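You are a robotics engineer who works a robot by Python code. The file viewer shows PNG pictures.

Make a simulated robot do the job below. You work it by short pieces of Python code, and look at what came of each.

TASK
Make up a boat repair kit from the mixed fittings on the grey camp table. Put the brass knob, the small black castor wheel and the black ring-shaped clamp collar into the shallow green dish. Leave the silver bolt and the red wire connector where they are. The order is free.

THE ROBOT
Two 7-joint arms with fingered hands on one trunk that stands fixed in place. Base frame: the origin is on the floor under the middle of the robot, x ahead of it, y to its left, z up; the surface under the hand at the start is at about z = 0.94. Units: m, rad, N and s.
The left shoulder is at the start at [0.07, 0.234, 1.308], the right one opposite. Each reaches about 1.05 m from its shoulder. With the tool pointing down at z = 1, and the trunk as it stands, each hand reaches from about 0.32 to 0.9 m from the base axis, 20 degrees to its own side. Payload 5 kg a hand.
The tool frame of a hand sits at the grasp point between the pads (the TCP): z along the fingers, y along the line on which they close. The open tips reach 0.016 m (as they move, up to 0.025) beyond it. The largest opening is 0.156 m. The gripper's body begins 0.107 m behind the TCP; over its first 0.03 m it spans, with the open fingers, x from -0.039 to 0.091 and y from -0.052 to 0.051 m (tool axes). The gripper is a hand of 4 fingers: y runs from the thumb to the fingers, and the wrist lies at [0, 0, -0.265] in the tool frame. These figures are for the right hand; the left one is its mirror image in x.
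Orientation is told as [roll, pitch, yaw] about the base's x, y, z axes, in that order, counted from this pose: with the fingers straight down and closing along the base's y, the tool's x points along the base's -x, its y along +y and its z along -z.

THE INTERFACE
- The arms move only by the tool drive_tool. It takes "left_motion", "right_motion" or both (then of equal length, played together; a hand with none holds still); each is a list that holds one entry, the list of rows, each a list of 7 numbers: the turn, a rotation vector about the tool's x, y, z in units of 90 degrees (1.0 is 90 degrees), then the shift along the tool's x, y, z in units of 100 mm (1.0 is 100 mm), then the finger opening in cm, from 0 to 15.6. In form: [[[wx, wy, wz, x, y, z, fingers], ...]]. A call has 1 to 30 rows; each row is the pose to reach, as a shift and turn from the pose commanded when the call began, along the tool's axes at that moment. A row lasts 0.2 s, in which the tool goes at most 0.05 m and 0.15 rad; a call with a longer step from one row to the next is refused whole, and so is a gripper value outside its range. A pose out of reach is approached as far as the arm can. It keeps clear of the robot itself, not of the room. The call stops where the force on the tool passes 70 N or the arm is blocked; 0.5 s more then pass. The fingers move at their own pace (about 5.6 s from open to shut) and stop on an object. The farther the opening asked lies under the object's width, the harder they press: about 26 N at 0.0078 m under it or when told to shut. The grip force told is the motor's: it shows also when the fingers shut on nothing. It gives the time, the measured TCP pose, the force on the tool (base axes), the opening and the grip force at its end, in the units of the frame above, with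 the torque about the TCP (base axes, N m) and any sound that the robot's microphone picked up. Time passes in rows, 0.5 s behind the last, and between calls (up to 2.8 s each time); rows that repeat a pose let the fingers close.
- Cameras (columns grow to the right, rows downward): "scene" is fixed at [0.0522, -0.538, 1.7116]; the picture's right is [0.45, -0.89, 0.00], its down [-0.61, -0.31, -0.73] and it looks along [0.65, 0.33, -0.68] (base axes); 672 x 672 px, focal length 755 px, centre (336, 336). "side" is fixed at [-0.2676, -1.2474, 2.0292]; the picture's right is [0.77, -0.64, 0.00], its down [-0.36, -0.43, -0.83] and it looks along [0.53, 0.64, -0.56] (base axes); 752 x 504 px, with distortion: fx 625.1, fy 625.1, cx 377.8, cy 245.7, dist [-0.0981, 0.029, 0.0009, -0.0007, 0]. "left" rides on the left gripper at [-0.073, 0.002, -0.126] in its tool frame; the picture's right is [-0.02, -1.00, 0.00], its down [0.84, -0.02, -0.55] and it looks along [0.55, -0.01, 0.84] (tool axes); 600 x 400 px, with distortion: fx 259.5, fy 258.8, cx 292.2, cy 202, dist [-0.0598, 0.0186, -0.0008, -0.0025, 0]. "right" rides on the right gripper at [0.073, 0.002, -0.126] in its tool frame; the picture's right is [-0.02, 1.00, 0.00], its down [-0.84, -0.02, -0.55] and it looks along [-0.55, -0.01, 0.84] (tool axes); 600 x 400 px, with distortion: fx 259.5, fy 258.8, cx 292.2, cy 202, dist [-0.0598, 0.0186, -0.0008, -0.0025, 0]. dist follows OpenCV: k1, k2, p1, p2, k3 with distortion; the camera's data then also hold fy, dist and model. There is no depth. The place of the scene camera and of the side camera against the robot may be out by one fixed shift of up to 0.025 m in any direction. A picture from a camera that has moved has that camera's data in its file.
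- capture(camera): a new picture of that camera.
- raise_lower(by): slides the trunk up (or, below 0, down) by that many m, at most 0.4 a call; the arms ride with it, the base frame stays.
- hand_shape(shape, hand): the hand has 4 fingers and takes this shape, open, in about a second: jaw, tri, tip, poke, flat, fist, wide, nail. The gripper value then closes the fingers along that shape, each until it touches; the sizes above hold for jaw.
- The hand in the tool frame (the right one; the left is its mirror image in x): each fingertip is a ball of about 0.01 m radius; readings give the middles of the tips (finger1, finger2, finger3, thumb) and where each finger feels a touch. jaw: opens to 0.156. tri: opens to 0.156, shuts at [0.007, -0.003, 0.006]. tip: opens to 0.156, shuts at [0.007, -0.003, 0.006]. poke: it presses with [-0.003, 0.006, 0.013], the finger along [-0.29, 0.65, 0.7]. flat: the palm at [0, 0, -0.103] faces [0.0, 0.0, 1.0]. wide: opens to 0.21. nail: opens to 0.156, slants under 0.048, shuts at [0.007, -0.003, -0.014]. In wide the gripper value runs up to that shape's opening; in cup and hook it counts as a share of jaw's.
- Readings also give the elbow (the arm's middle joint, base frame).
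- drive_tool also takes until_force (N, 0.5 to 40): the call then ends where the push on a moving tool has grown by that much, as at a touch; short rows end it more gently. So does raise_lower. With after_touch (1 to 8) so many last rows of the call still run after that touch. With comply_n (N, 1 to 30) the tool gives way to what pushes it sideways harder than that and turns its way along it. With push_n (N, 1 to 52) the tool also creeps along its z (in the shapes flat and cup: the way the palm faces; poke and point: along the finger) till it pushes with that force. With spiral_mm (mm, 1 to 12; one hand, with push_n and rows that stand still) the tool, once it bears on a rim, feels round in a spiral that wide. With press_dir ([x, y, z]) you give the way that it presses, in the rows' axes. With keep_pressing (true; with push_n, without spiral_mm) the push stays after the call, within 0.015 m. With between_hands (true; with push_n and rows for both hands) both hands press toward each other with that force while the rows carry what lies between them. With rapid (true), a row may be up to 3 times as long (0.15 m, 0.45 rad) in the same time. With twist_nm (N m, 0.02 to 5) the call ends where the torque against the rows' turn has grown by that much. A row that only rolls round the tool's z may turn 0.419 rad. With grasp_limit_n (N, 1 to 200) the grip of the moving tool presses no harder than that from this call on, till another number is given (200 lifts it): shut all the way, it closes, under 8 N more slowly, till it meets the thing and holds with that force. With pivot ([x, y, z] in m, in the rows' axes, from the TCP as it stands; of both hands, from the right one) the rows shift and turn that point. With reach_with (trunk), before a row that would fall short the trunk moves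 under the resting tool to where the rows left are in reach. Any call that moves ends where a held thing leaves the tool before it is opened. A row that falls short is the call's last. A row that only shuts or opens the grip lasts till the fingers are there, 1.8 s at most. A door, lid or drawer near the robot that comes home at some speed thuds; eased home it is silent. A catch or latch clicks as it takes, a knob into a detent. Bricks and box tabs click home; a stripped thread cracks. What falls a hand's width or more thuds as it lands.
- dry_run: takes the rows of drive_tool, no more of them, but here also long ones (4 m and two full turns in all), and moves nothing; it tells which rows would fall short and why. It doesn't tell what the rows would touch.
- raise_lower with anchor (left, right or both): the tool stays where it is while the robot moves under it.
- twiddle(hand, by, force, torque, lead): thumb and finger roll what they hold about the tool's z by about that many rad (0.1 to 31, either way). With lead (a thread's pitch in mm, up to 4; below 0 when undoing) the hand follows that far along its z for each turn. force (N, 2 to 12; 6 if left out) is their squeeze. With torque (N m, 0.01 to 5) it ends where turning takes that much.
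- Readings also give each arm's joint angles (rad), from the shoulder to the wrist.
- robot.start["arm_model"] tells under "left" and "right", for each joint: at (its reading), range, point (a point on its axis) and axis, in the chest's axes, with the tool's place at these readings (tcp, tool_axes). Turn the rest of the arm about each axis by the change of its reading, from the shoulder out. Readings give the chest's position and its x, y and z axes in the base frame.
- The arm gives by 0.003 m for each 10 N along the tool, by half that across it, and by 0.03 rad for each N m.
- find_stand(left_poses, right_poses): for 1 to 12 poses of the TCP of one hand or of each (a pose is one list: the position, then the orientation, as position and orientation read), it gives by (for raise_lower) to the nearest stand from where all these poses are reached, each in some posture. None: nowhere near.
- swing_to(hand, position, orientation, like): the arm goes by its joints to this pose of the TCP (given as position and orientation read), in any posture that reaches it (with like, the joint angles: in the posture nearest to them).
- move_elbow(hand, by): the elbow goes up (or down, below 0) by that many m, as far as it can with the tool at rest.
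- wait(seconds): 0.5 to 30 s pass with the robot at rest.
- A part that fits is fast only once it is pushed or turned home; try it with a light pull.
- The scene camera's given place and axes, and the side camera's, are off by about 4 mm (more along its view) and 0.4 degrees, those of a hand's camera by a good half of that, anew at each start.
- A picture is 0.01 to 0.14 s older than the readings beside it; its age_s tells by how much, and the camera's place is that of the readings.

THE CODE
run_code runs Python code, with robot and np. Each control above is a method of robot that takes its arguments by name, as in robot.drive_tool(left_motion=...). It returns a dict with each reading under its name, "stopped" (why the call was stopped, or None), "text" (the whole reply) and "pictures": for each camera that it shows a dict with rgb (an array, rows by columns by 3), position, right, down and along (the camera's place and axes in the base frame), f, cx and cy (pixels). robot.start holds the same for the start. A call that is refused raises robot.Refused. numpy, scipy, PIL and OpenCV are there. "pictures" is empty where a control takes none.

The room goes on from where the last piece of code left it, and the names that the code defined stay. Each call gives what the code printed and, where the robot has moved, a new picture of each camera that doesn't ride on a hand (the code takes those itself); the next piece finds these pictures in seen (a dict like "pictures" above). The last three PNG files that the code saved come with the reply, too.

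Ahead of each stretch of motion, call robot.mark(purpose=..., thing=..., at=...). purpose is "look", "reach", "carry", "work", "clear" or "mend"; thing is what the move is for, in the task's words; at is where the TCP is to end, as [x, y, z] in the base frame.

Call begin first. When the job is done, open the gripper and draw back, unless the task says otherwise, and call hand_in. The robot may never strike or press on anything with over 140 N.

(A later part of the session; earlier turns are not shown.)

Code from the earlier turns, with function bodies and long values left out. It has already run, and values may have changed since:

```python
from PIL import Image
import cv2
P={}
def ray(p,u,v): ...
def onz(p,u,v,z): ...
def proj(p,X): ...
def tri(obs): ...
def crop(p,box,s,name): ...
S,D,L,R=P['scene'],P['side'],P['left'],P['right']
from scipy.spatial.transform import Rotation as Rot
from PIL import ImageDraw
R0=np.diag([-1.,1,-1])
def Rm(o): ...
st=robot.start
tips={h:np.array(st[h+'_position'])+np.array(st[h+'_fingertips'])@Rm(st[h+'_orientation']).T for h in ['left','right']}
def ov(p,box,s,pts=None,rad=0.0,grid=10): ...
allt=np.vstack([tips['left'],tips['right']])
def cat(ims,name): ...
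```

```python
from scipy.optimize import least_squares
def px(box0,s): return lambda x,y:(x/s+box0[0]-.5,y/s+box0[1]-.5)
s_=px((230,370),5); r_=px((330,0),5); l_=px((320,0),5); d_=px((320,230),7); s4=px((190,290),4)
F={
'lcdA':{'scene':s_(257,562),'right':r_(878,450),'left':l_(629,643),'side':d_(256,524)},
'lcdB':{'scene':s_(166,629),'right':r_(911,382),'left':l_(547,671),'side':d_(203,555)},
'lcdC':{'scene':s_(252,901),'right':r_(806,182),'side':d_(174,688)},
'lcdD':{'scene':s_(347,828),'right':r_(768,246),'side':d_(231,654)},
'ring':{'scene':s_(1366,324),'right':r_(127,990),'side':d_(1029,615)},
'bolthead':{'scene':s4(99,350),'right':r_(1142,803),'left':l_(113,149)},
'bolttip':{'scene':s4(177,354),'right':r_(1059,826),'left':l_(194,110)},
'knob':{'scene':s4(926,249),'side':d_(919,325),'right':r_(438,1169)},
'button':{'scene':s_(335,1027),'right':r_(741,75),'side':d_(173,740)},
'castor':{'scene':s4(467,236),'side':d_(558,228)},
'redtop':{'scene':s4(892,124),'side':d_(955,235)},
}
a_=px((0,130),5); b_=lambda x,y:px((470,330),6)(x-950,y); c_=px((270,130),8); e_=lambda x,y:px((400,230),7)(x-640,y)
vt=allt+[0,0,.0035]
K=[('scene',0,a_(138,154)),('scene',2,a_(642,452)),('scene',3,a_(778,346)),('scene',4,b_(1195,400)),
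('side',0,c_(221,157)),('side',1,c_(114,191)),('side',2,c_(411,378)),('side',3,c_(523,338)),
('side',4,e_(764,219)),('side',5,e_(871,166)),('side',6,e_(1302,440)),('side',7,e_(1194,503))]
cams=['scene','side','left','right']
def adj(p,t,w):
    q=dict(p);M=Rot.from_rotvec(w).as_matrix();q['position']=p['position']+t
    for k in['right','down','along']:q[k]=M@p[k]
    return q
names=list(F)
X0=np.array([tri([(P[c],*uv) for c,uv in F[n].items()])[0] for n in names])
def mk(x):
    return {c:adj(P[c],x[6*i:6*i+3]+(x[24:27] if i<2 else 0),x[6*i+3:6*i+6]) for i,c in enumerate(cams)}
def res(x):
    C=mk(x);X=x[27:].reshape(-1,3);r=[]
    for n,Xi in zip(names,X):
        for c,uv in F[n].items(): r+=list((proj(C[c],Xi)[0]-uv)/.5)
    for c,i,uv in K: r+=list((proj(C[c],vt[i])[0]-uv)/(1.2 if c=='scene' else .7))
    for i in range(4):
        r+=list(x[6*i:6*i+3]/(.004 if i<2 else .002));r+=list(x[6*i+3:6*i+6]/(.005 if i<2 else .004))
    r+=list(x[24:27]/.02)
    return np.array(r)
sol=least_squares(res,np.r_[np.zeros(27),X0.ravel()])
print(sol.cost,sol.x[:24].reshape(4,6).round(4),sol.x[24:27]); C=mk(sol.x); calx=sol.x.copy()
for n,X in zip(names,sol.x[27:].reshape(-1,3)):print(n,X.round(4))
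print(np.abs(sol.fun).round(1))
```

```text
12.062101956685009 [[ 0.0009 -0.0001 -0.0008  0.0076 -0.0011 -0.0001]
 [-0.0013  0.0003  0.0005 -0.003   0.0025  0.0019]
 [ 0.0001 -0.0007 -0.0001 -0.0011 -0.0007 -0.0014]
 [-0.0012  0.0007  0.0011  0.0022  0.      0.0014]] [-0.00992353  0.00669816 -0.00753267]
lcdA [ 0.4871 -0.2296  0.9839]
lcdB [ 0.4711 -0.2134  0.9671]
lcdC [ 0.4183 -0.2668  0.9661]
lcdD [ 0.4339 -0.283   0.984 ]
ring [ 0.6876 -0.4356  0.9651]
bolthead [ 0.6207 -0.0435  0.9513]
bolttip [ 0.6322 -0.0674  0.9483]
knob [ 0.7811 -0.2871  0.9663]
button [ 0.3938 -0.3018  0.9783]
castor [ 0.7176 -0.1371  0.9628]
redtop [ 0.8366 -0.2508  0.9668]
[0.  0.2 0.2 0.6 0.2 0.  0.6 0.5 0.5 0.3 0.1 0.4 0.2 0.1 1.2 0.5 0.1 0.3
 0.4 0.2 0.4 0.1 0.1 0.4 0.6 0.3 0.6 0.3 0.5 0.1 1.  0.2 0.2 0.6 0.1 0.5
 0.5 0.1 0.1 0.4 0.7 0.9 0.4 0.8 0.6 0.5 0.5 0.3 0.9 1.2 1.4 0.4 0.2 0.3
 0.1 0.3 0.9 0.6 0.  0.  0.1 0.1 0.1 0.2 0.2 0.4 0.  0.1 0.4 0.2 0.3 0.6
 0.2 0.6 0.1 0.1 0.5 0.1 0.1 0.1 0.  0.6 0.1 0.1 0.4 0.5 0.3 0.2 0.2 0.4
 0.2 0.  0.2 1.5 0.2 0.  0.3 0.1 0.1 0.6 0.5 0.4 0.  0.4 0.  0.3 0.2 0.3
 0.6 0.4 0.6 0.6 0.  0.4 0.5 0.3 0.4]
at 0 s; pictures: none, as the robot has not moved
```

```python
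S,D,L,R=[C[c] for c in cams]
zt=0.941
def fitcirc(obs,x0):
    def f(x): return [np.linalg.norm(onz(p,*uv,x[2])[:2]-x[:2])-x[3] for p,uv in obs]
    s=least_squares(f,x0);return s.x.round(4),np.abs(s.fun).max().round(4)
rim=[(S,s_(*q)) for q in[(408,280),(715,47),(1028,285),(735,518),(500,445),(950,440),(500,115),(930,115)]]+[(R,r_(*q)) for q in[(428,820),(760,508),(926,660),(570,970),(545,595)]]+[(L,l_(*q)) for q in [(880,590),(1030,724),(1320,158),(1020,300)]]+[(D,d_(*q)) for q in [(360,400),(748,400),(555,519),(555,287)]]
print('rim',fitcirc(rim,[.6,-.3,1.05,.07]))
bot=[(S,s_(*q)) for q in[(710,198),(467,370),(961,380),(540,252),(890,260)]]+[(L,l_(*q)) for q in [(1256,340),(960,641),(1150,560)]]+[(R,r_(*q)) for q in[(790,650),(540,881)]]
print('bot',fitcirc(bot,[.6,-.3,1.0,.06]))
print('castor plate',[onz(S,*s4(*q),zt+.002).round(4) for q in[(398,296),(459,329),(527,268)]])
print('knob base',onz(S,*s4(922,297),zt+.002), 'knob w',np.linalg.norm(onz(S,*s4(882,260),.962)-onz(S,*s4(969,262),.962)))
print('red base',onz(S,*s4(889,172),zt))
c12=px((470,405),12)
print('ring', [np.linalg.norm(onz(S,*c12(*q),.9651)[:2]-[.6876,-.4356]).round(4) for q in[(155,335),(648,385),(370,172),(430,552)]], [np.linalg.norm(onz(S,*c12(410,683),z)[:2]-[.6876,-.4356]).round(4) for z in (.935,.94,.945)])
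e=[onz(S,*s4(*q),zt) for q in[(952,0),(1440,735)]];print('edge in',e)
e=[onz(S,*s4(*q),zt) for q in[(978,0),(1440,678)]];print('edge out',e,np.degrees(np.arctan2(*(e[0]-e[1])[1::-1])))
print('edge R',onz(R,186,80,zt),onz(R,429,290,zt))
print('scale plate',[onz(S,*s_(*q),1.003).round(4) for q in[(273,280),(968,103),(1366,810),(555,1060)]])
print('seed bottom',[onz(S,*q,zt).round(4) for q in[(215,327),(356,297)]])
cat([ov(D,(330,0,620,260),4,grid=20)],'a.png')
cat([ov(S,(100,0,672,330),2,grid=20)],'b.png')
cat([ov(S,(280,330,330,380),16),ov(D,(385,250,412,277),24)],'c.png')
```

```text
rim (array([ 0.5582, -0.3128,  1.0567,  0.069 ]), np.float64(0.0015))
bot (array([ 0.5575, -0.3134,  1.0183,  0.0567]), np.float64(0.0015))
castor plate [array([ 0.6972, -0.1194,  0.943 ]), array([ 0.6924, -0.1469,  0.943 ]), array([ 0.7306, -0.1541,  0.943 ])]
knob base [ 0.78038894 -0.28738512  0.943     ] knob w 0.03060901501348386
red base [ 0.83861194 -0.25050967  0.941     ]
ring [np.float64(0.025), np.float64(0.0262), np.float64(0.026), np.float64(0.0258)] [np.float64(0.0194), np.float64(0.0232), np.float64(0.027)]
edge in [array([ 0.94419748, -0.23366941,  0.941     ]), array([ 0.67444072, -0.50387457,  0.941     ])]
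edge out [array([ 0.94881068, -0.24295742,  0.941     ]), array([ 0.69634582, -0.49796234,  0.941     ])] 45.28678254644681
edge R [ 0.47301136 -0.72126781  0.941     ] [ 1.00859795 -0.18721889  0.941     ]
scale plate [array([ 0.5496, -0.1994,  1.003 ]), array([ 0.6798, -0.3282,  1.003 ]), array([ 0.5252, -0.4819,  1.003 ]), array([ 0.3954, -0.3532,  1.003 ])]
seed bottom [array([0.7174, 0.0207, 0.941 ]), array([ 0.8765, -0.1396,  0.941 ])]
at 0 s; pictures: a.png, b.png, c.png
```

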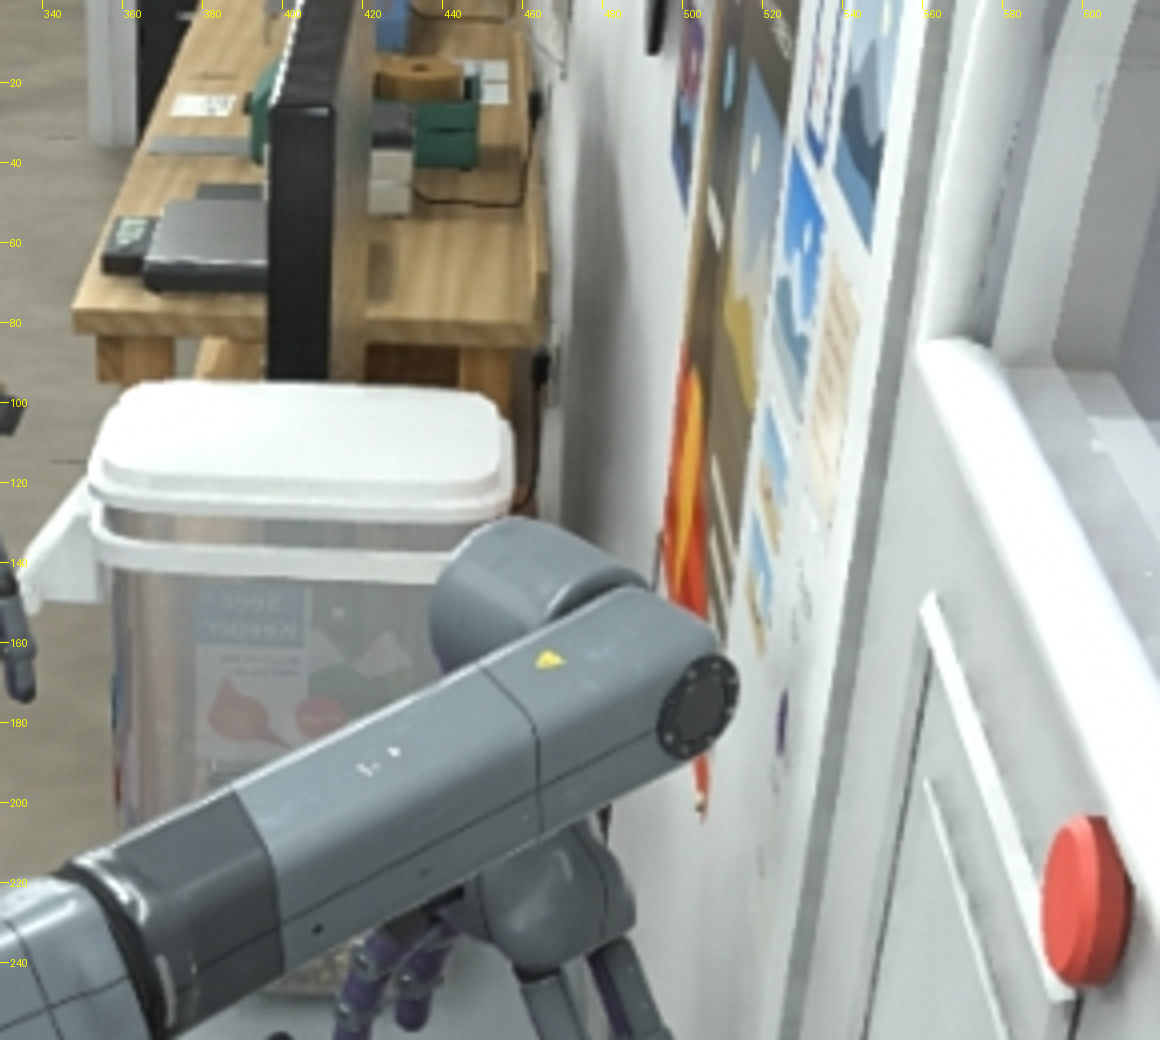

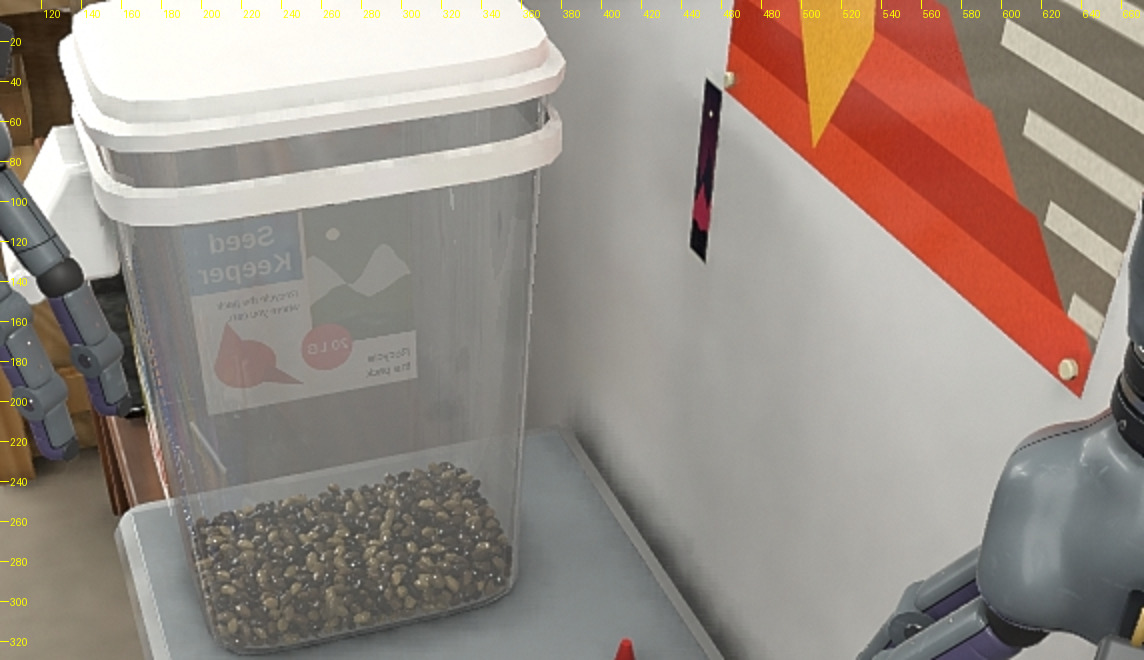

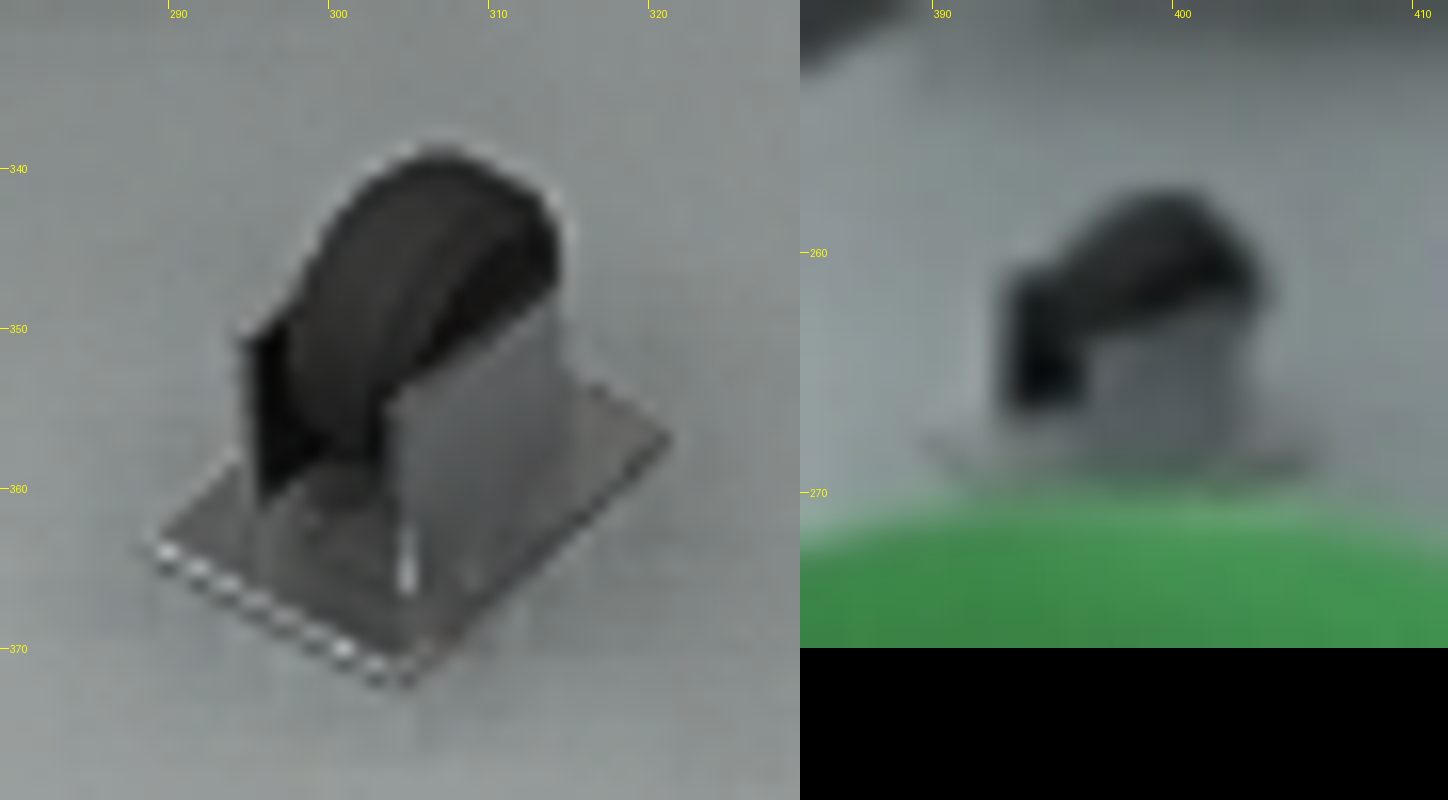

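```python
av=np.array([1,1,0])/2**.5; nv=np.array([1,-1,0])/2**.5
an=lambda X:np.round([X@av,X@nv,X[2]],4)
d4=px((330,0),4); s2=px((100,0),2)
X,e=tri([(S,*s2(1067,369)),(D,*d4(698,805))]);print('pin',X,e,an(X))
X,e=tri([(S,*s2(1081,398)),(D,*d4(703,824))]);print('poster corner',X,e,an(X))
print(an(onz(S,*s2(723,89),X[2])))
X,e=tri([(S,*s2(130,226)),(D,*d4(130,568))]);print('box band',X,e,an(X))
X,e=tri([(S,*s2(130,152)),(D,*d4(130,510))]);print('box lid',X,e,an(X))
AM=robot.start['arm_model']
def fk(h,q,rd):
    m=AM[h];pts=np.array(m['point']+[m['tcp']]);ax=np.array(m['axis']);T=np.array(m['tool_axes']).T
    for i in range(7):
        M=Rot.from_rotvec(ax[i]/np.linalg.norm(ax[i])*(q[i]-m['at'][i])).as_matrix()
        pts[i+1:]=(pts[i+1:]-pts[i])@M.T+pts[i];ax[i+1:]=ax[i+1:]@M.T;T=M@T
    Cx=np.array(rd['chest axes']).T
    return pts@Cx.T+rd['chest position'],ax@Cx.T,Cx@T
pts,ax,T=fk('right',st['right_joint angles'],st);print(pts.round(3),ax.round(3))
W=pts[5]
line=[W+ax[5]*t for t in np.arange(-.1,.101,.02)]
cat([ov(D,(200,110,540,330),4,np.vstack([pts,line]),.004,20)],'a.png')
ptl,axl,_=fk('left',st['left_joint angles'],st)
cat([ov(D,(250,20,370,200),6,np.vstack([ptl,[ptl[5]+axl[5]*t for t in np.arange(-.1,.101,.02)],[L['position']]]),.004,20),ov(S,(560,130,672,400),4,[R['position']],.004,20)],'b.png')
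print(robot.dry_run.__doc__)
```

```text
pin [ 0.6977 -0.4999  1.3383] [0.001, 0.001] [0.1399 0.8468 1.3383]
poster corner [ 0.6914 -0.5093  1.331 ] [0.0006, 0.0006] [0.1288 0.849  1.331 ]
[0.5053 0.8477 1.331 ]
box band [0.7603 0.0844 1.2552] [0.0, 0.0] [0.5973 0.4779 1.2552]
box lid [0.739  0.0562 1.3173] [0.0011, 0.0011] [0.5623 0.4828 1.3173]
[[ 0.071 -0.157  1.307]
 [ 0.071 -0.234  1.307]
 [ 0.06  -0.329  1.351]
 [ 0.068 -0.553  1.457]
 [ 0.198 -0.593  1.489]
 [ 0.487 -0.546  1.528]
 [ 0.487 -0.546  1.473]
 [ 0.488 -0.547  1.263]] [[ 0.    -1.     0.   ]
 [-0.972 -0.    -0.235]
 [-0.1   -0.904  0.415]
 [-0.092  0.424  0.901]
 [ 0.988 -0.073  0.135]
 [ 0.074  0.997 -0.005]
 [ 0.004 -0.005 -1.   ]]
None
at 0 s; pictures: a.png, b.png
```

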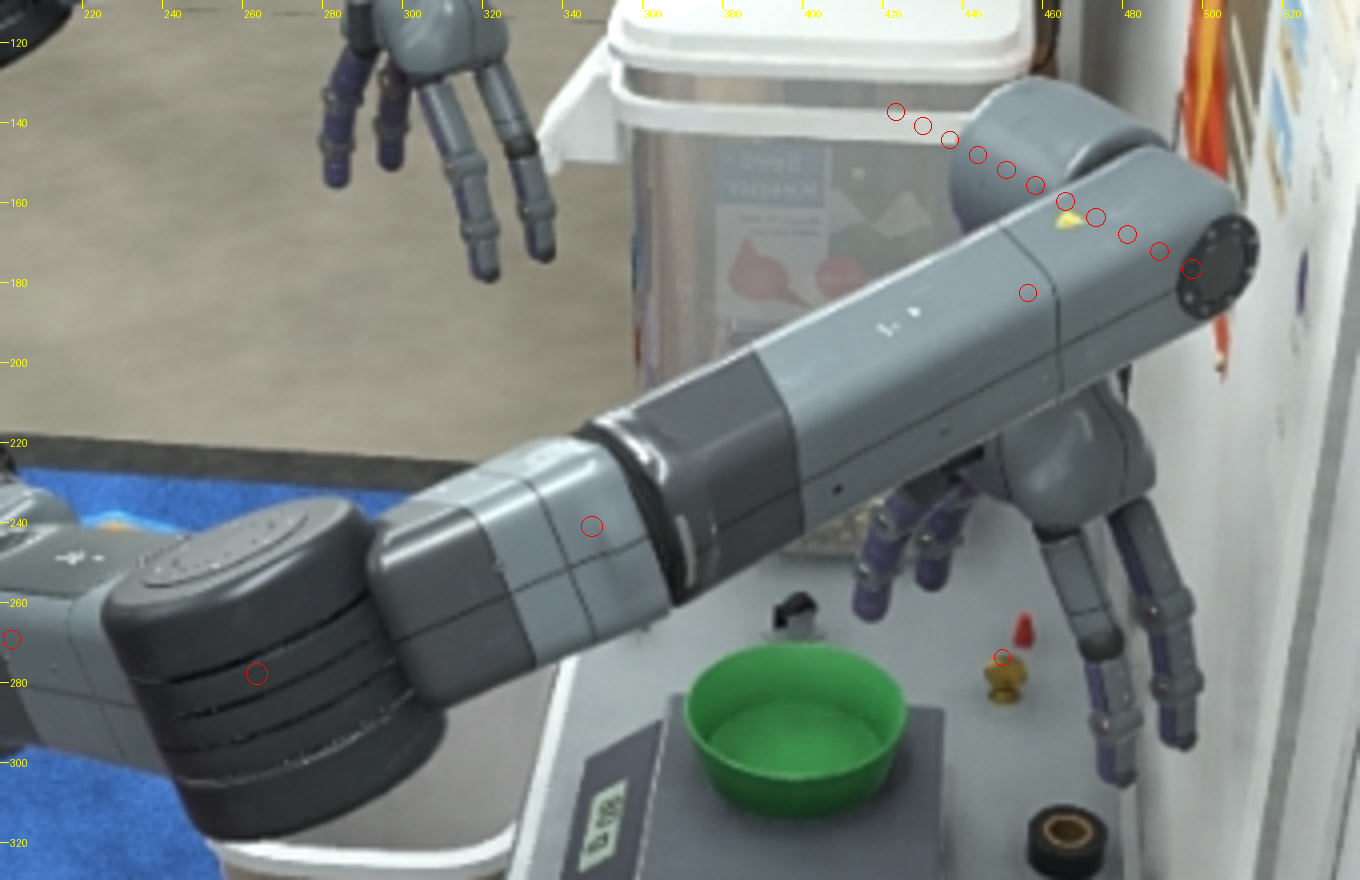

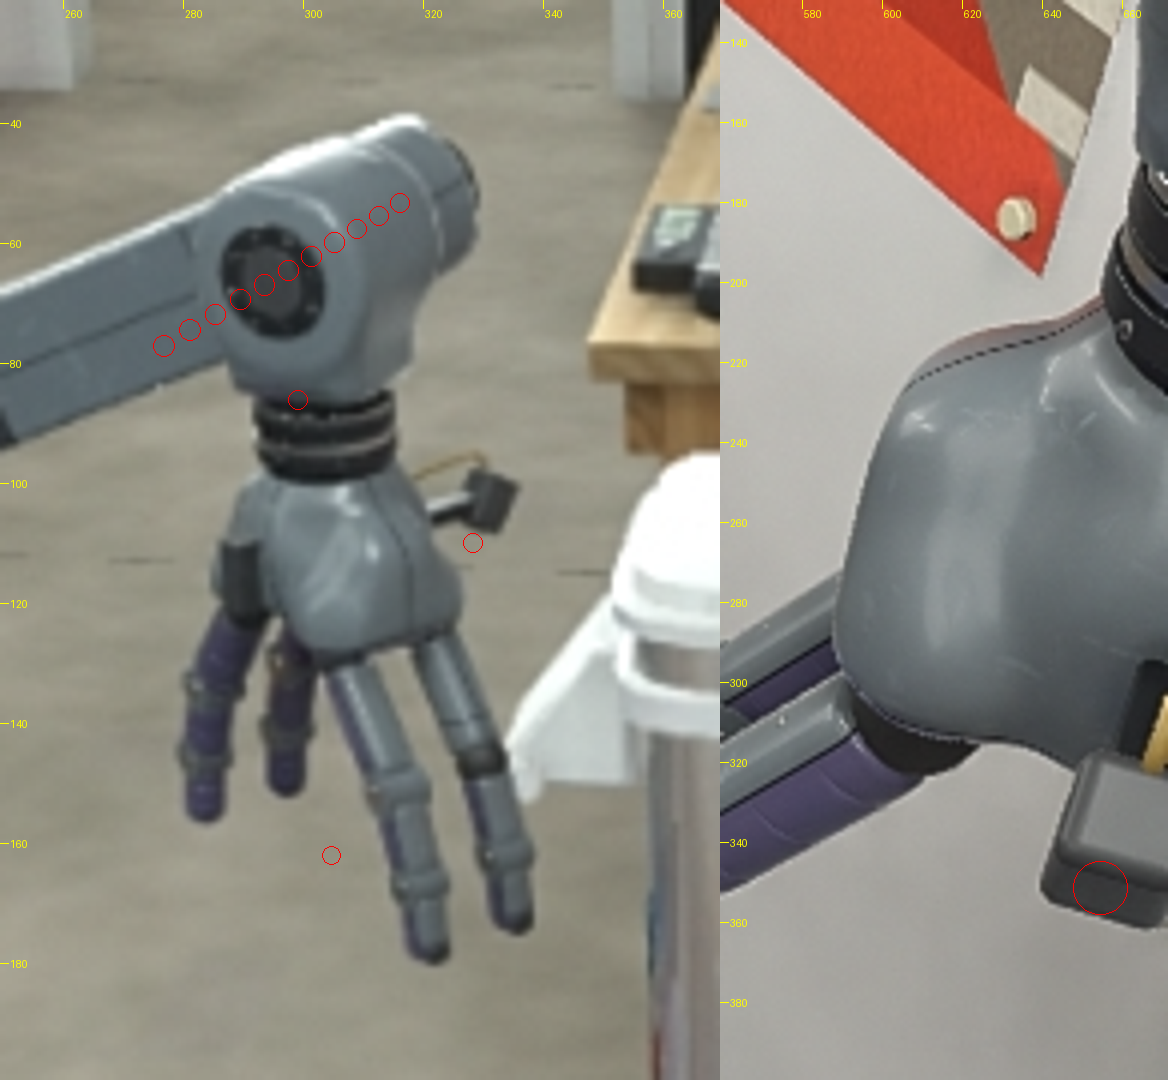

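```python
robot.mark(purpose='reach',thing='small black castor wheel',at=[0.714,-0.137,0.962])
rd=robot.hand_shape(shape='tip',hand='right')
print(rd['text'])
def cap(c):
    p=robot.capture(camera=c)['pictures'][c]
    if c in('scene','side'):
        q=dict(C[c]);q['rgb']=p['rgb'];return q
    return p
def tipsW(rd): return np.array(rd['right_position'])+np.array(rd['right_fingertips'])@Rm(rd['right_orientation']).T
cat([ov(cap('right'),(0,0,600,400),2,tipsW(rd),.01,50)],'a.png')
cat([ov(cap('side'),(390,190,530,330),7,tipsW(rd),.01,20)],'b.png')
```

```text
time: 0.9
left_position: [0.5351, 0.0304, 1.282]
left_orientation: [0.004, 0.0, 0.0]
left_ft_force: [0.6, -0.3, -0.8]
left_ft_torque: [0.02, -0.02, -0.02]
left_width: 0.1558
left_finger_force: 0.1
left_shape: jaw
left_fingertips: [[-0.0223, 0.0878, 0.0062], [0.0217, 0.0885, 0.0058], [0.0216, -0.088, 0.0064], [-0.0229, -0.0881, 0.0059]]
left_joint angles: [1.698, 0.553, -1.194, 1.587, -1.443, 2.007, -0.489]
left_elbow: [0.3807, 0.3925, 1.3602]
right_position: [0.4919, -0.5554, 1.2627]
right_orientation: [0.001, 0.002, 0.001]
right_ft_force: [0.0, 0.0, 0.6]
right_ft_torque: [0.01, 0.01, 0.03]
right_width: 0.1561
right_finger_force: 0.1
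right_shape: tip
right_fingertips: [[0.0215, 0.0876, 0.0061], [-0.0217, 0.0872, 0.0061], [-0.0223, -0.0876, 0.0058], [0.0215, -0.0869, 0.0059]]
right_joint angles: [0.234, 2.012, -0.12, 1.546, -1.147, 1.703, 1.494]
right_elbow: [0.0705, -0.5532, 1.4588]
trunk travel left (down, up): [-0.694, 0.246]
chest position: [0.0063, -0.0087, 1.3119]
chest axes: [[1.0, 0.0, -0.0042], [0.0, 1.0, 0.0066], [0.0042, -0.0066, 1.0]]
at 1 s; pictures: scene, side, a.png, b.png
```

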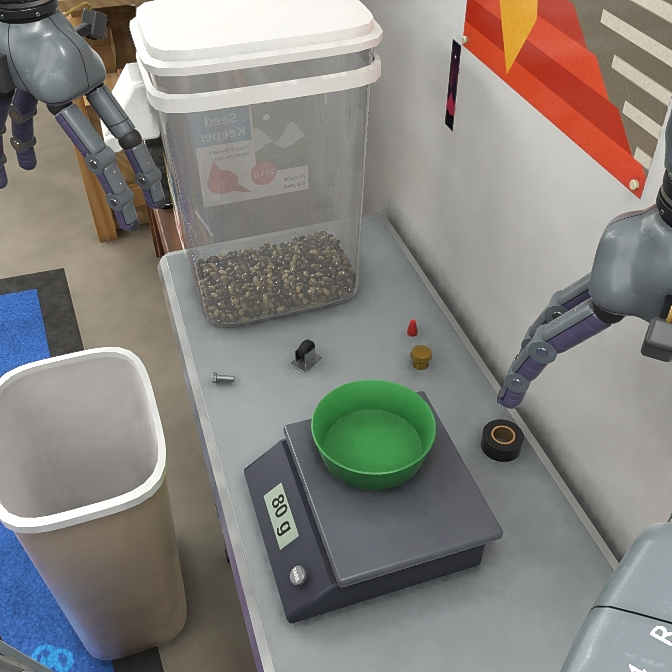

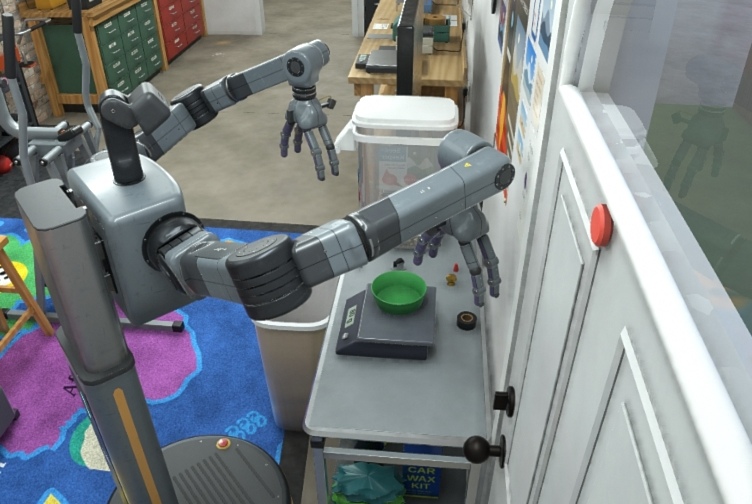

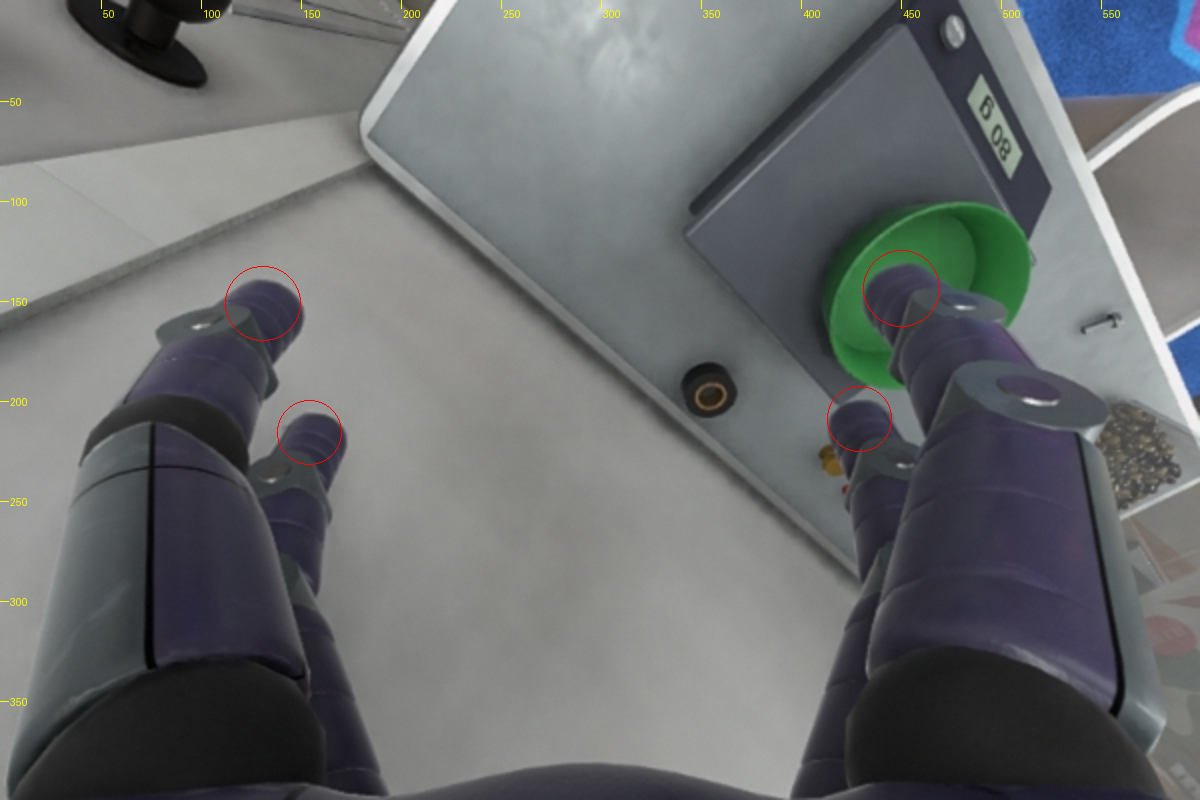

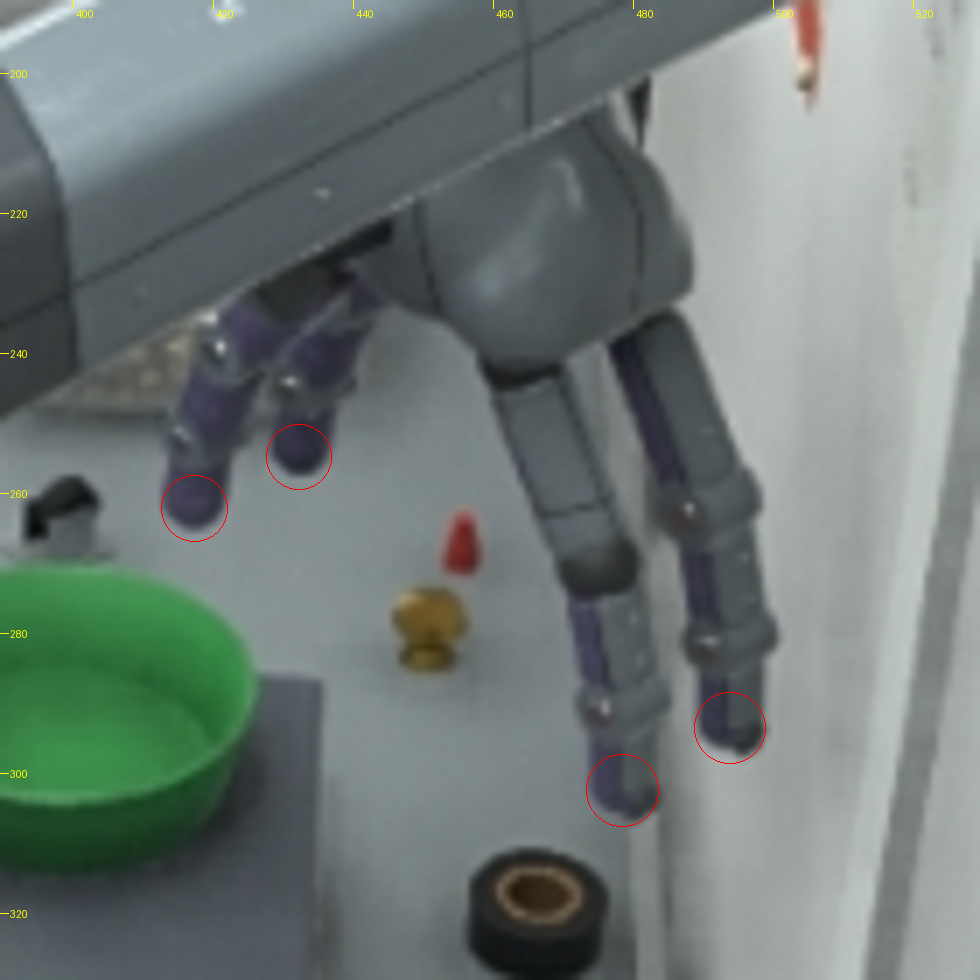

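```python
from scipy.interpolate import CubicSpline, PchipInterpolator
from scipy.spatial.transform import Slerp
def ori(pitch,yaw,roll=0): return Rm(np.radians([roll,-pitch,yaw]))   # pitch>0: fingers point forward
def pose(rd): return np.array(rd['right_position']),Rm(rd['right_orientation'])
def rows_of(path,base):
    p0,Q0=base
    return [list(map(float,np.r_[Rot.from_matrix(Q0.T@Q).as_rotvec()/(np.pi/2),Q0.T@(p-p0)*10,g])) for p,Q,g in path]
def ease(n):
    t=np.arange(1,n+1)/n; return t*t*(3-2*t)
def bez(cp,n,Q0,Q1,g0,g1,rw=(0,1),s=None):
    from scipy.special import comb
    cp=np.array(cp);k=len(cp)-1;u=np.linspace(0,1,400)
    B=sum(comb(k,i)*(u**i*(1-u)**(k-i))[:,None]*cp[i] for i in range(k+1))
    l=np.r_[0,np.cumsum(np.linalg.norm(np.diff(B,axis=0),axis=1))];l/=l[-1]
    s=ease(n) if s is None else s
    sl=Slerp([0,1],Rot.from_matrix([Q0,Q1]));out=[]
    for i,si in enumerate(s):
        w=np.clip((si-rw[0])/(rw[1]-rw[0]),0,1)
        out.append((np.array([np.interp(si,l,B[:,j]) for j in range(3)]),sl(w).as_matrix(),g0+(g1-g0)*(i+1)/len(s)))
    return out
def show(rd):
    print('\n'.join(l for l in rd['text'].split('\n') if not l.startswith('left') and not l.startswith('chest axes')))
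    print('stopped',rd['stopped'])
    pts,ax,T=fk('right',rd['right_joint angles'],rd)
    p,Q=pose(rd);W=p-Q[:,2]*.265;c=ax[5]@nv
    ext=max(-.107*c,.042*c)+.045*np.sqrt(1-c*c)
    print('wrist',W.round(3),'axis',ax[5].round(2),'wall gap',round(.848-W@nv-ext,3))
pin1=np.array([.022,0,.005])
cas=np.array([.7139,-.1368,.941+.016])
Qc=ori(15,-10.5);print(Qc.round(2))
pc=cas-Qc@pin1;pre=pc-Qc[:,2]*.065
p0,Q0=pose(rd)
path=bez([p0,p0+[.06,.2,-.02],pre-Qc[:,2]*.13,pre],21,Q0,Qc,15.6,4.2,(0,.85))
print(pc,pre)
print(np.array([p for p,_,_ in path]).round(3))
r=robot.dry_run(right_motion=[rows_of(path+[(pc,Qc,4.2)],(p0,Q0))]);print(r)
```

```text
[[-0.95  0.18  0.25]
 [ 0.18  0.98 -0.05]
 [-0.26  0.   -0.97]]
[ 0.7335221  -0.14043674  0.96752365] [ 0.71698057 -0.13737095  1.03030883]
[[ 0.493 -0.552  1.262]
 [ 0.496 -0.542  1.261]
 [ 0.501 -0.526  1.259]
 [ 0.508 -0.505  1.256]
 [ 0.517 -0.48   1.252]
 [ 0.528 -0.452  1.247]
 [ 0.541 -0.42   1.24 ]
 [ 0.555 -0.388  1.231]
 [ 0.571 -0.354  1.221]
 [ 0.588 -0.32   1.208]
 [ 0.605 -0.287  1.194]
 [ 0.623 -0.255  1.179]
 [ 0.64  -0.225  1.161]
 [ 0.657 -0.199  1.142]
 [ 0.673 -0.176  1.121]
 [ 0.687 -0.159  1.1  ]
 [ 0.699 -0.147  1.079]
 [ 0.707 -0.14   1.06 ]
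 [ 0.713 -0.138  1.044]
 [ 0.716 -0.137  1.034]
 [ 0.717 -0.137  1.03 ]]
{'stopped': None, 'text': 'right hand would fall short: row 22 (row 22: joint 1, 2 at its end (1 is at the shoulder); short by 0.055 m and 0.0 rad; another posture of the arm reaches the last pose; with reach_with the robot looks for a place from which the rows are in reach)\nright fingertips at the last pose, as now bent (base frame): [[0.729, -0.051, 0.956], [0.771, -0.059, 0.967], [0.739, -0.23, 0.967], [0.697, -0.222, 0.956]]', 'right hand would fall short': 'row 22 (row 22: joint 1, 2 at its end (1 is at the shoulder); short by 0.055 m and 0.0 rad; another posture of the arm reaches the last pose; with reach_with the robot looks for a place from which the rows are in reach)', 'right fingertips at the last pose, as now bent (base frame)': [[0.729, -0.051, 0.956], [0.771, -0.059, 0.967], [0.739, -0.23, 0.967], [0.697, -0.222, 0.956]], 'pictures': {}}
at 1 s; pictures: scene, side
```

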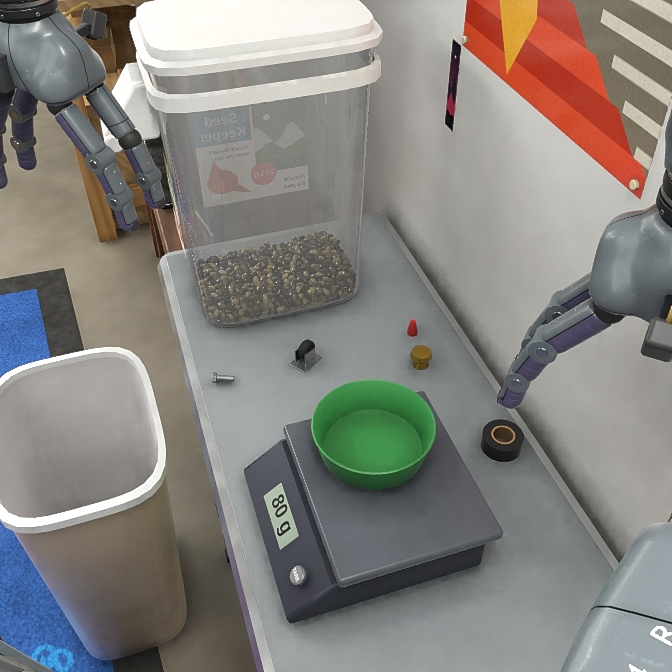

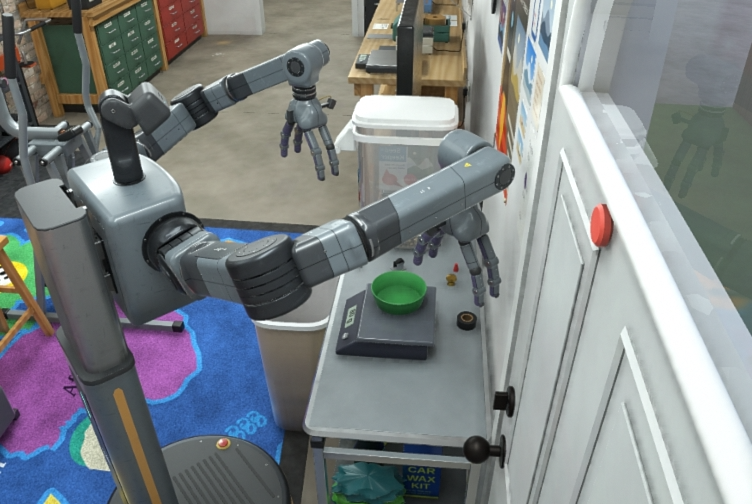

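```python
rng=np.array(AM['right']['range'])
q0=np.array(rd['right_joint angles'])
pts,ax,T=fk('right',q0,rd);off=pose(rd)[0]-pts[7];print(off)
def ik(p,Q,qi,j3=None,rd_=None):
    rd_=rd_ or rd
    def f(q):
        pts,ax,T=fk('right',q,rd_)
        r=np.r_[(pts[7]-p)*10,Rot.from_matrix(T@Q.T).as_rotvec()*3,(q-qi)*.001]
        if j3 is not None:r=np.r_[r,(q[2]-j3)*.3]
        return r
    s=least_squares(f,np.clip(qi,rng[:,0]+.01,rng[:,1]-.01),bounds=(rng[:,0],rng[:,1]));return s.x,np.linalg.norm(s.fun[:6])
def wgap(q,rd_=None):
    pts,ax,T=fk('right',q,rd_ or rd);c=ax[5]@nv
    return .848-pts[5]@nv-(max(-.107*c,.042*c)+.045*np.sqrt(1-c*c))
pin2=np.array([-.022,0,.005])
ring=np.array([.6876,-.4356,.959]);knob=np.array([.781,-.2872,.958]);dish=np.array([.558,-.313,1.018])
poses={'pre':(pre,Qc),'cas':(pc,Qc),'knob':(knob-ori(12,-30)@pin1,ori(12,-30)),'ring':(ring-ori(10,-45)@pin2,ori(10,-45)),'dish':(dish+[0,0,.02],ori(10,-30))}
for k,(p,Q) in poses.items():
    for j3 in[-1.6,-1.2,-.8,-.4,0,.4,.8,1.2,1.6,2.0]:
        q,e=ik(p,Q,np.array([1.,.4,j3,1.2,-j3*.7,1.6,1.5]),j3)
        print(k,j3,q.round(2),round(e,3),fk('right',q,rd)[0][3].round(2),round(wgap(q),3))
```

```text
[ 0.00389272 -0.00782902 -0.00035083]
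pre -1.6 [ 1.58  0.7  -1.6   1.44 -1.77  1.39  2.52] 0.0 [ 0.36 -0.43  1.31] 0.186
pre -1.2 [ 1.29  0.67 -1.2   1.45 -2.02  1.57  2.46] 0.0 [ 0.36 -0.43  1.24] 0.186
pre -0.8 [ 1.02  0.55 -0.8   1.48 -2.3   1.75  2.34] 0.0 [ 0.35 -0.4   1.16] 0.185
pre -0.4 [ 0.78  0.31 -0.4   1.54 -2.7   1.93  2.12] 0.0 [ 0.33 -0.33  1.09] 0.184
pre 0 [ 0.72  0.2  -0.27  1.57 -2.86  1.97  2.02] 0.01 [ 0.32 -0.3   1.07] 0.185
pre 0.4 [ 0.72  0.2  -0.27  1.57 -2.86  1.97  2.02] 0.025 [ 0.32 -0.3   1.07] 0.184
pre 0.8 [ 0.72  0.2  -0.26  1.57 -2.86  1.97  2.01] 0.04 [ 0.32 -0.3   1.07] 0.182
pre 1.2 [ 0.71  0.2  -0.26  1.57 -2.86  1.97  2.01] 0.055 [ 0.32 -0.3   1.07] 0.181
pre 1.6 [ 0.71  0.2  -0.25  1.57 -2.86  1.97  2.  ] 0.07 [ 0.32 -0.29  1.07] 0.18
pre 2.0 [ 0.71  0.2  -0.24  1.57 -2.86  1.97  2.  ] 0.085 [ 0.32 -0.29  1.06] 0.179
cas -1.6 [ 1.48  0.66 -1.6   1.36 -1.83  1.31  2.49] 0.0 [ 0.37 -0.42  1.28] 0.172
cas -1.2 [ 1.21  0.64 -1.2   1.37 -2.08  1.48  2.42] 0.0 [ 0.36 -0.42  1.21] 0.172
cas -0.8 [ 0.95  0.52 -0.8   1.4  -2.37  1.65  2.3 ] 0.0 [ 0.34 -0.39  1.14] 0.171
cas -0.4 [ 0.72  0.3  -0.4   1.46 -2.75  1.8   2.09] 0.0 [ 0.32 -0.32  1.07] 0.171
cas 0 [ 0.67  0.22 -0.3   1.48 -2.86  1.83  2.02] 0.012 [ 0.31 -0.3   1.06] 0.171
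cas 0.4 [ 0.67  0.21 -0.29  1.48 -2.86  1.83  2.01] 0.028 [ 0.31 -0.3   1.06] 0.169
cas 0.8 [ 0.67  0.21 -0.29  1.48 -2.86  1.83  2.01] 0.044 [ 0.31 -0.3   1.06] 0.168
cas 1.2 [ 0.66  0.21 -0.28  1.48 -2.86  1.83  2.  ] 0.06 [ 0.31 -0.3   1.05] 0.167
cas 1.6 [ 0.66  0.21 -0.27  1.49 -2.86  1.83  2.  ] 0.076 [ 0.31 -0.3   1.05] 0.166
cas 2.0 [ 0.66  0.21 -0.26  1.49 -2.86  1.83  1.99] 0.091 [ 0.31 -0.3   1.05] 0.165
knob -1.6 [ 1.49  0.69 -1.6   1.   -1.74  1.33  2.43] 0.0 [ 0.36 -0.43  1.28] 0.01
knob -1.2 [ 1.28  0.67 -1.2   1.01 -2.02  1.46  2.4 ] 0.0 [ 0.36 -0.43  1.23] 0.011
knob -0.8 [ 1.08  0.59 -0.8   1.04 -2.31  1.59  2.32] 0.0 [ 0.35 -0.41  1.18] 0.012
knob -0.4 [ 0.92  0.43 -0.4   1.09 -2.66  1.71  2.19] 0.0 [ 0.35 -0.37  1.13] 0.016
knob 0 [ 0.85  0.32 -0.2   1.12 -2.86  1.76  2.1 ] 0.008 [ 0.34 -0.34  1.11] 0.019
knob 0.4 [ 0.85  0.32 -0.19  1.13 -2.86  1.76  2.09] 0.025 [ 0.34 -0.34  1.11] 0.018
knob 0.8 [ 0.84  0.32 -0.18  1.13 -2.86  1.76  2.09] 0.041 [ 0.34 -0.34  1.11] 0.018
knob 1.2 [ 0.84  0.32 -0.18  1.13 -2.86  1.76  2.09] 0.057 [ 0.34 -0.34  1.11] 0.017
knob 1.6 [ 0.84  0.32 -0.17  1.14 -2.86  1.76  2.08] 0.073 [ 0.34 -0.34  1.11] 0.017
knob 2.0 [ 0.83  0.32 -0.16  1.14 -2.86  1.76  2.08] 0.089 [ 0.34 -0.34  1.11] 0.016
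ring -1.6 [ 1.46  1.13 -1.6   1.42 -1.75  1.36  2.67] 0.0 [ 0.25 -0.54  1.29] 0.007
ring -1.2 [ 1.17  1.12 -1.2   1.42 -1.9   1.46  2.64] 0.0 [ 0.24 -0.54  1.25] 0.007
ring -0.8 [0.54 0.05 0.43 1.63 2.86 1.97 1.82] 0.045 [ 0.28 -0.26  1.02] 0.055
ring -0.4 [0.54 0.04 0.43 1.64 2.86 1.97 1.81] 0.031 [ 0.28 -0.26  1.02] 0.055
ring 0 [0.54 0.04 0.44 1.64 2.86 1.97 1.81] 0.016 [ 0.28 -0.26  1.02] 0.055
ring 0.4 [ 0.49  0.45  0.12  1.54 -2.86  1.94  2.18] 0.012 [ 0.25 -0.39  1.05] 0.025
ring 0.8 [ 0.49  0.45  0.12  1.55 -2.86  1.94  2.17] 0.028 [ 0.25 -0.39  1.04] 0.025
ring 1.2 [ 0.48  0.45  0.13  1.55 -2.86  1.94  2.17] 0.044 [ 0.25 -0.39  1.04] 0.025
ring 1.6 [-1.15  2.11  0.81  1.43 -1.46  1.14  2.68] 0.027 [ 0.26 -0.52  1.37] 0.008
ring 2.0 [ 0.48  0.44  0.15  1.56 -2.86  1.94  2.16] 0.077 [ 0.24 -0.39  1.04] 0.025
dish -1.6 [ 1.6   1.31 -1.6   1.93 -1.72  1.5   2.72] 0.0 [ 0.19 -0.56  1.31] 0.162
dish -1.2 [ 1.24  1.29 -1.2   1.93 -1.8   1.58  2.71] 0.0 [ 0.19 -0.56  1.28] 0.162
dish -0.8 [ 0.89  1.23 -0.8   1.93 -1.89  1.68  2.68] 0.0 [ 0.19 -0.56  1.24] 0.162
dish -0.4 [ 0.57  1.06 -0.4   1.95 -2.06  1.84  2.6 ] 0.0 [ 0.2  -0.53  1.17] 0.161
dish 0 [ 0.42  0.84 -0.15  1.97 -2.27  2.01  2.48] 0.011 [ 0.2  -0.49  1.1 ] 0.161
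dish 0.4 [-0.58  2.12  0.4   1.93 -1.38  1.12  2.72] 0.0 [ 0.2  -0.53  1.45] 0.162
dish 0.8 [ 0.38  0.82 -0.1   1.99 -2.29  2.01  2.46] 0.066 [ 0.19 -0.49  1.1 ] 0.161
dish 1.2 [ 0.37  0.81 -0.08  1.99 -2.3   2.01  2.44] 0.093 [ 0.19 -0.49  1.09] 0.161
dish 1.6 [ 0.35  0.8  -0.06  2.   -2.31  2.01  2.43] 0.118 [ 0.19 -0.48  1.09] 0.161
dish 2.0 [ 0.33  0.79 -0.04  2.01 -2.32  2.01  2.42] 0.143 [ 0.18 -0.48  1.08] 0.161
at 1 s; pictures: none, as the robot has not moved
```

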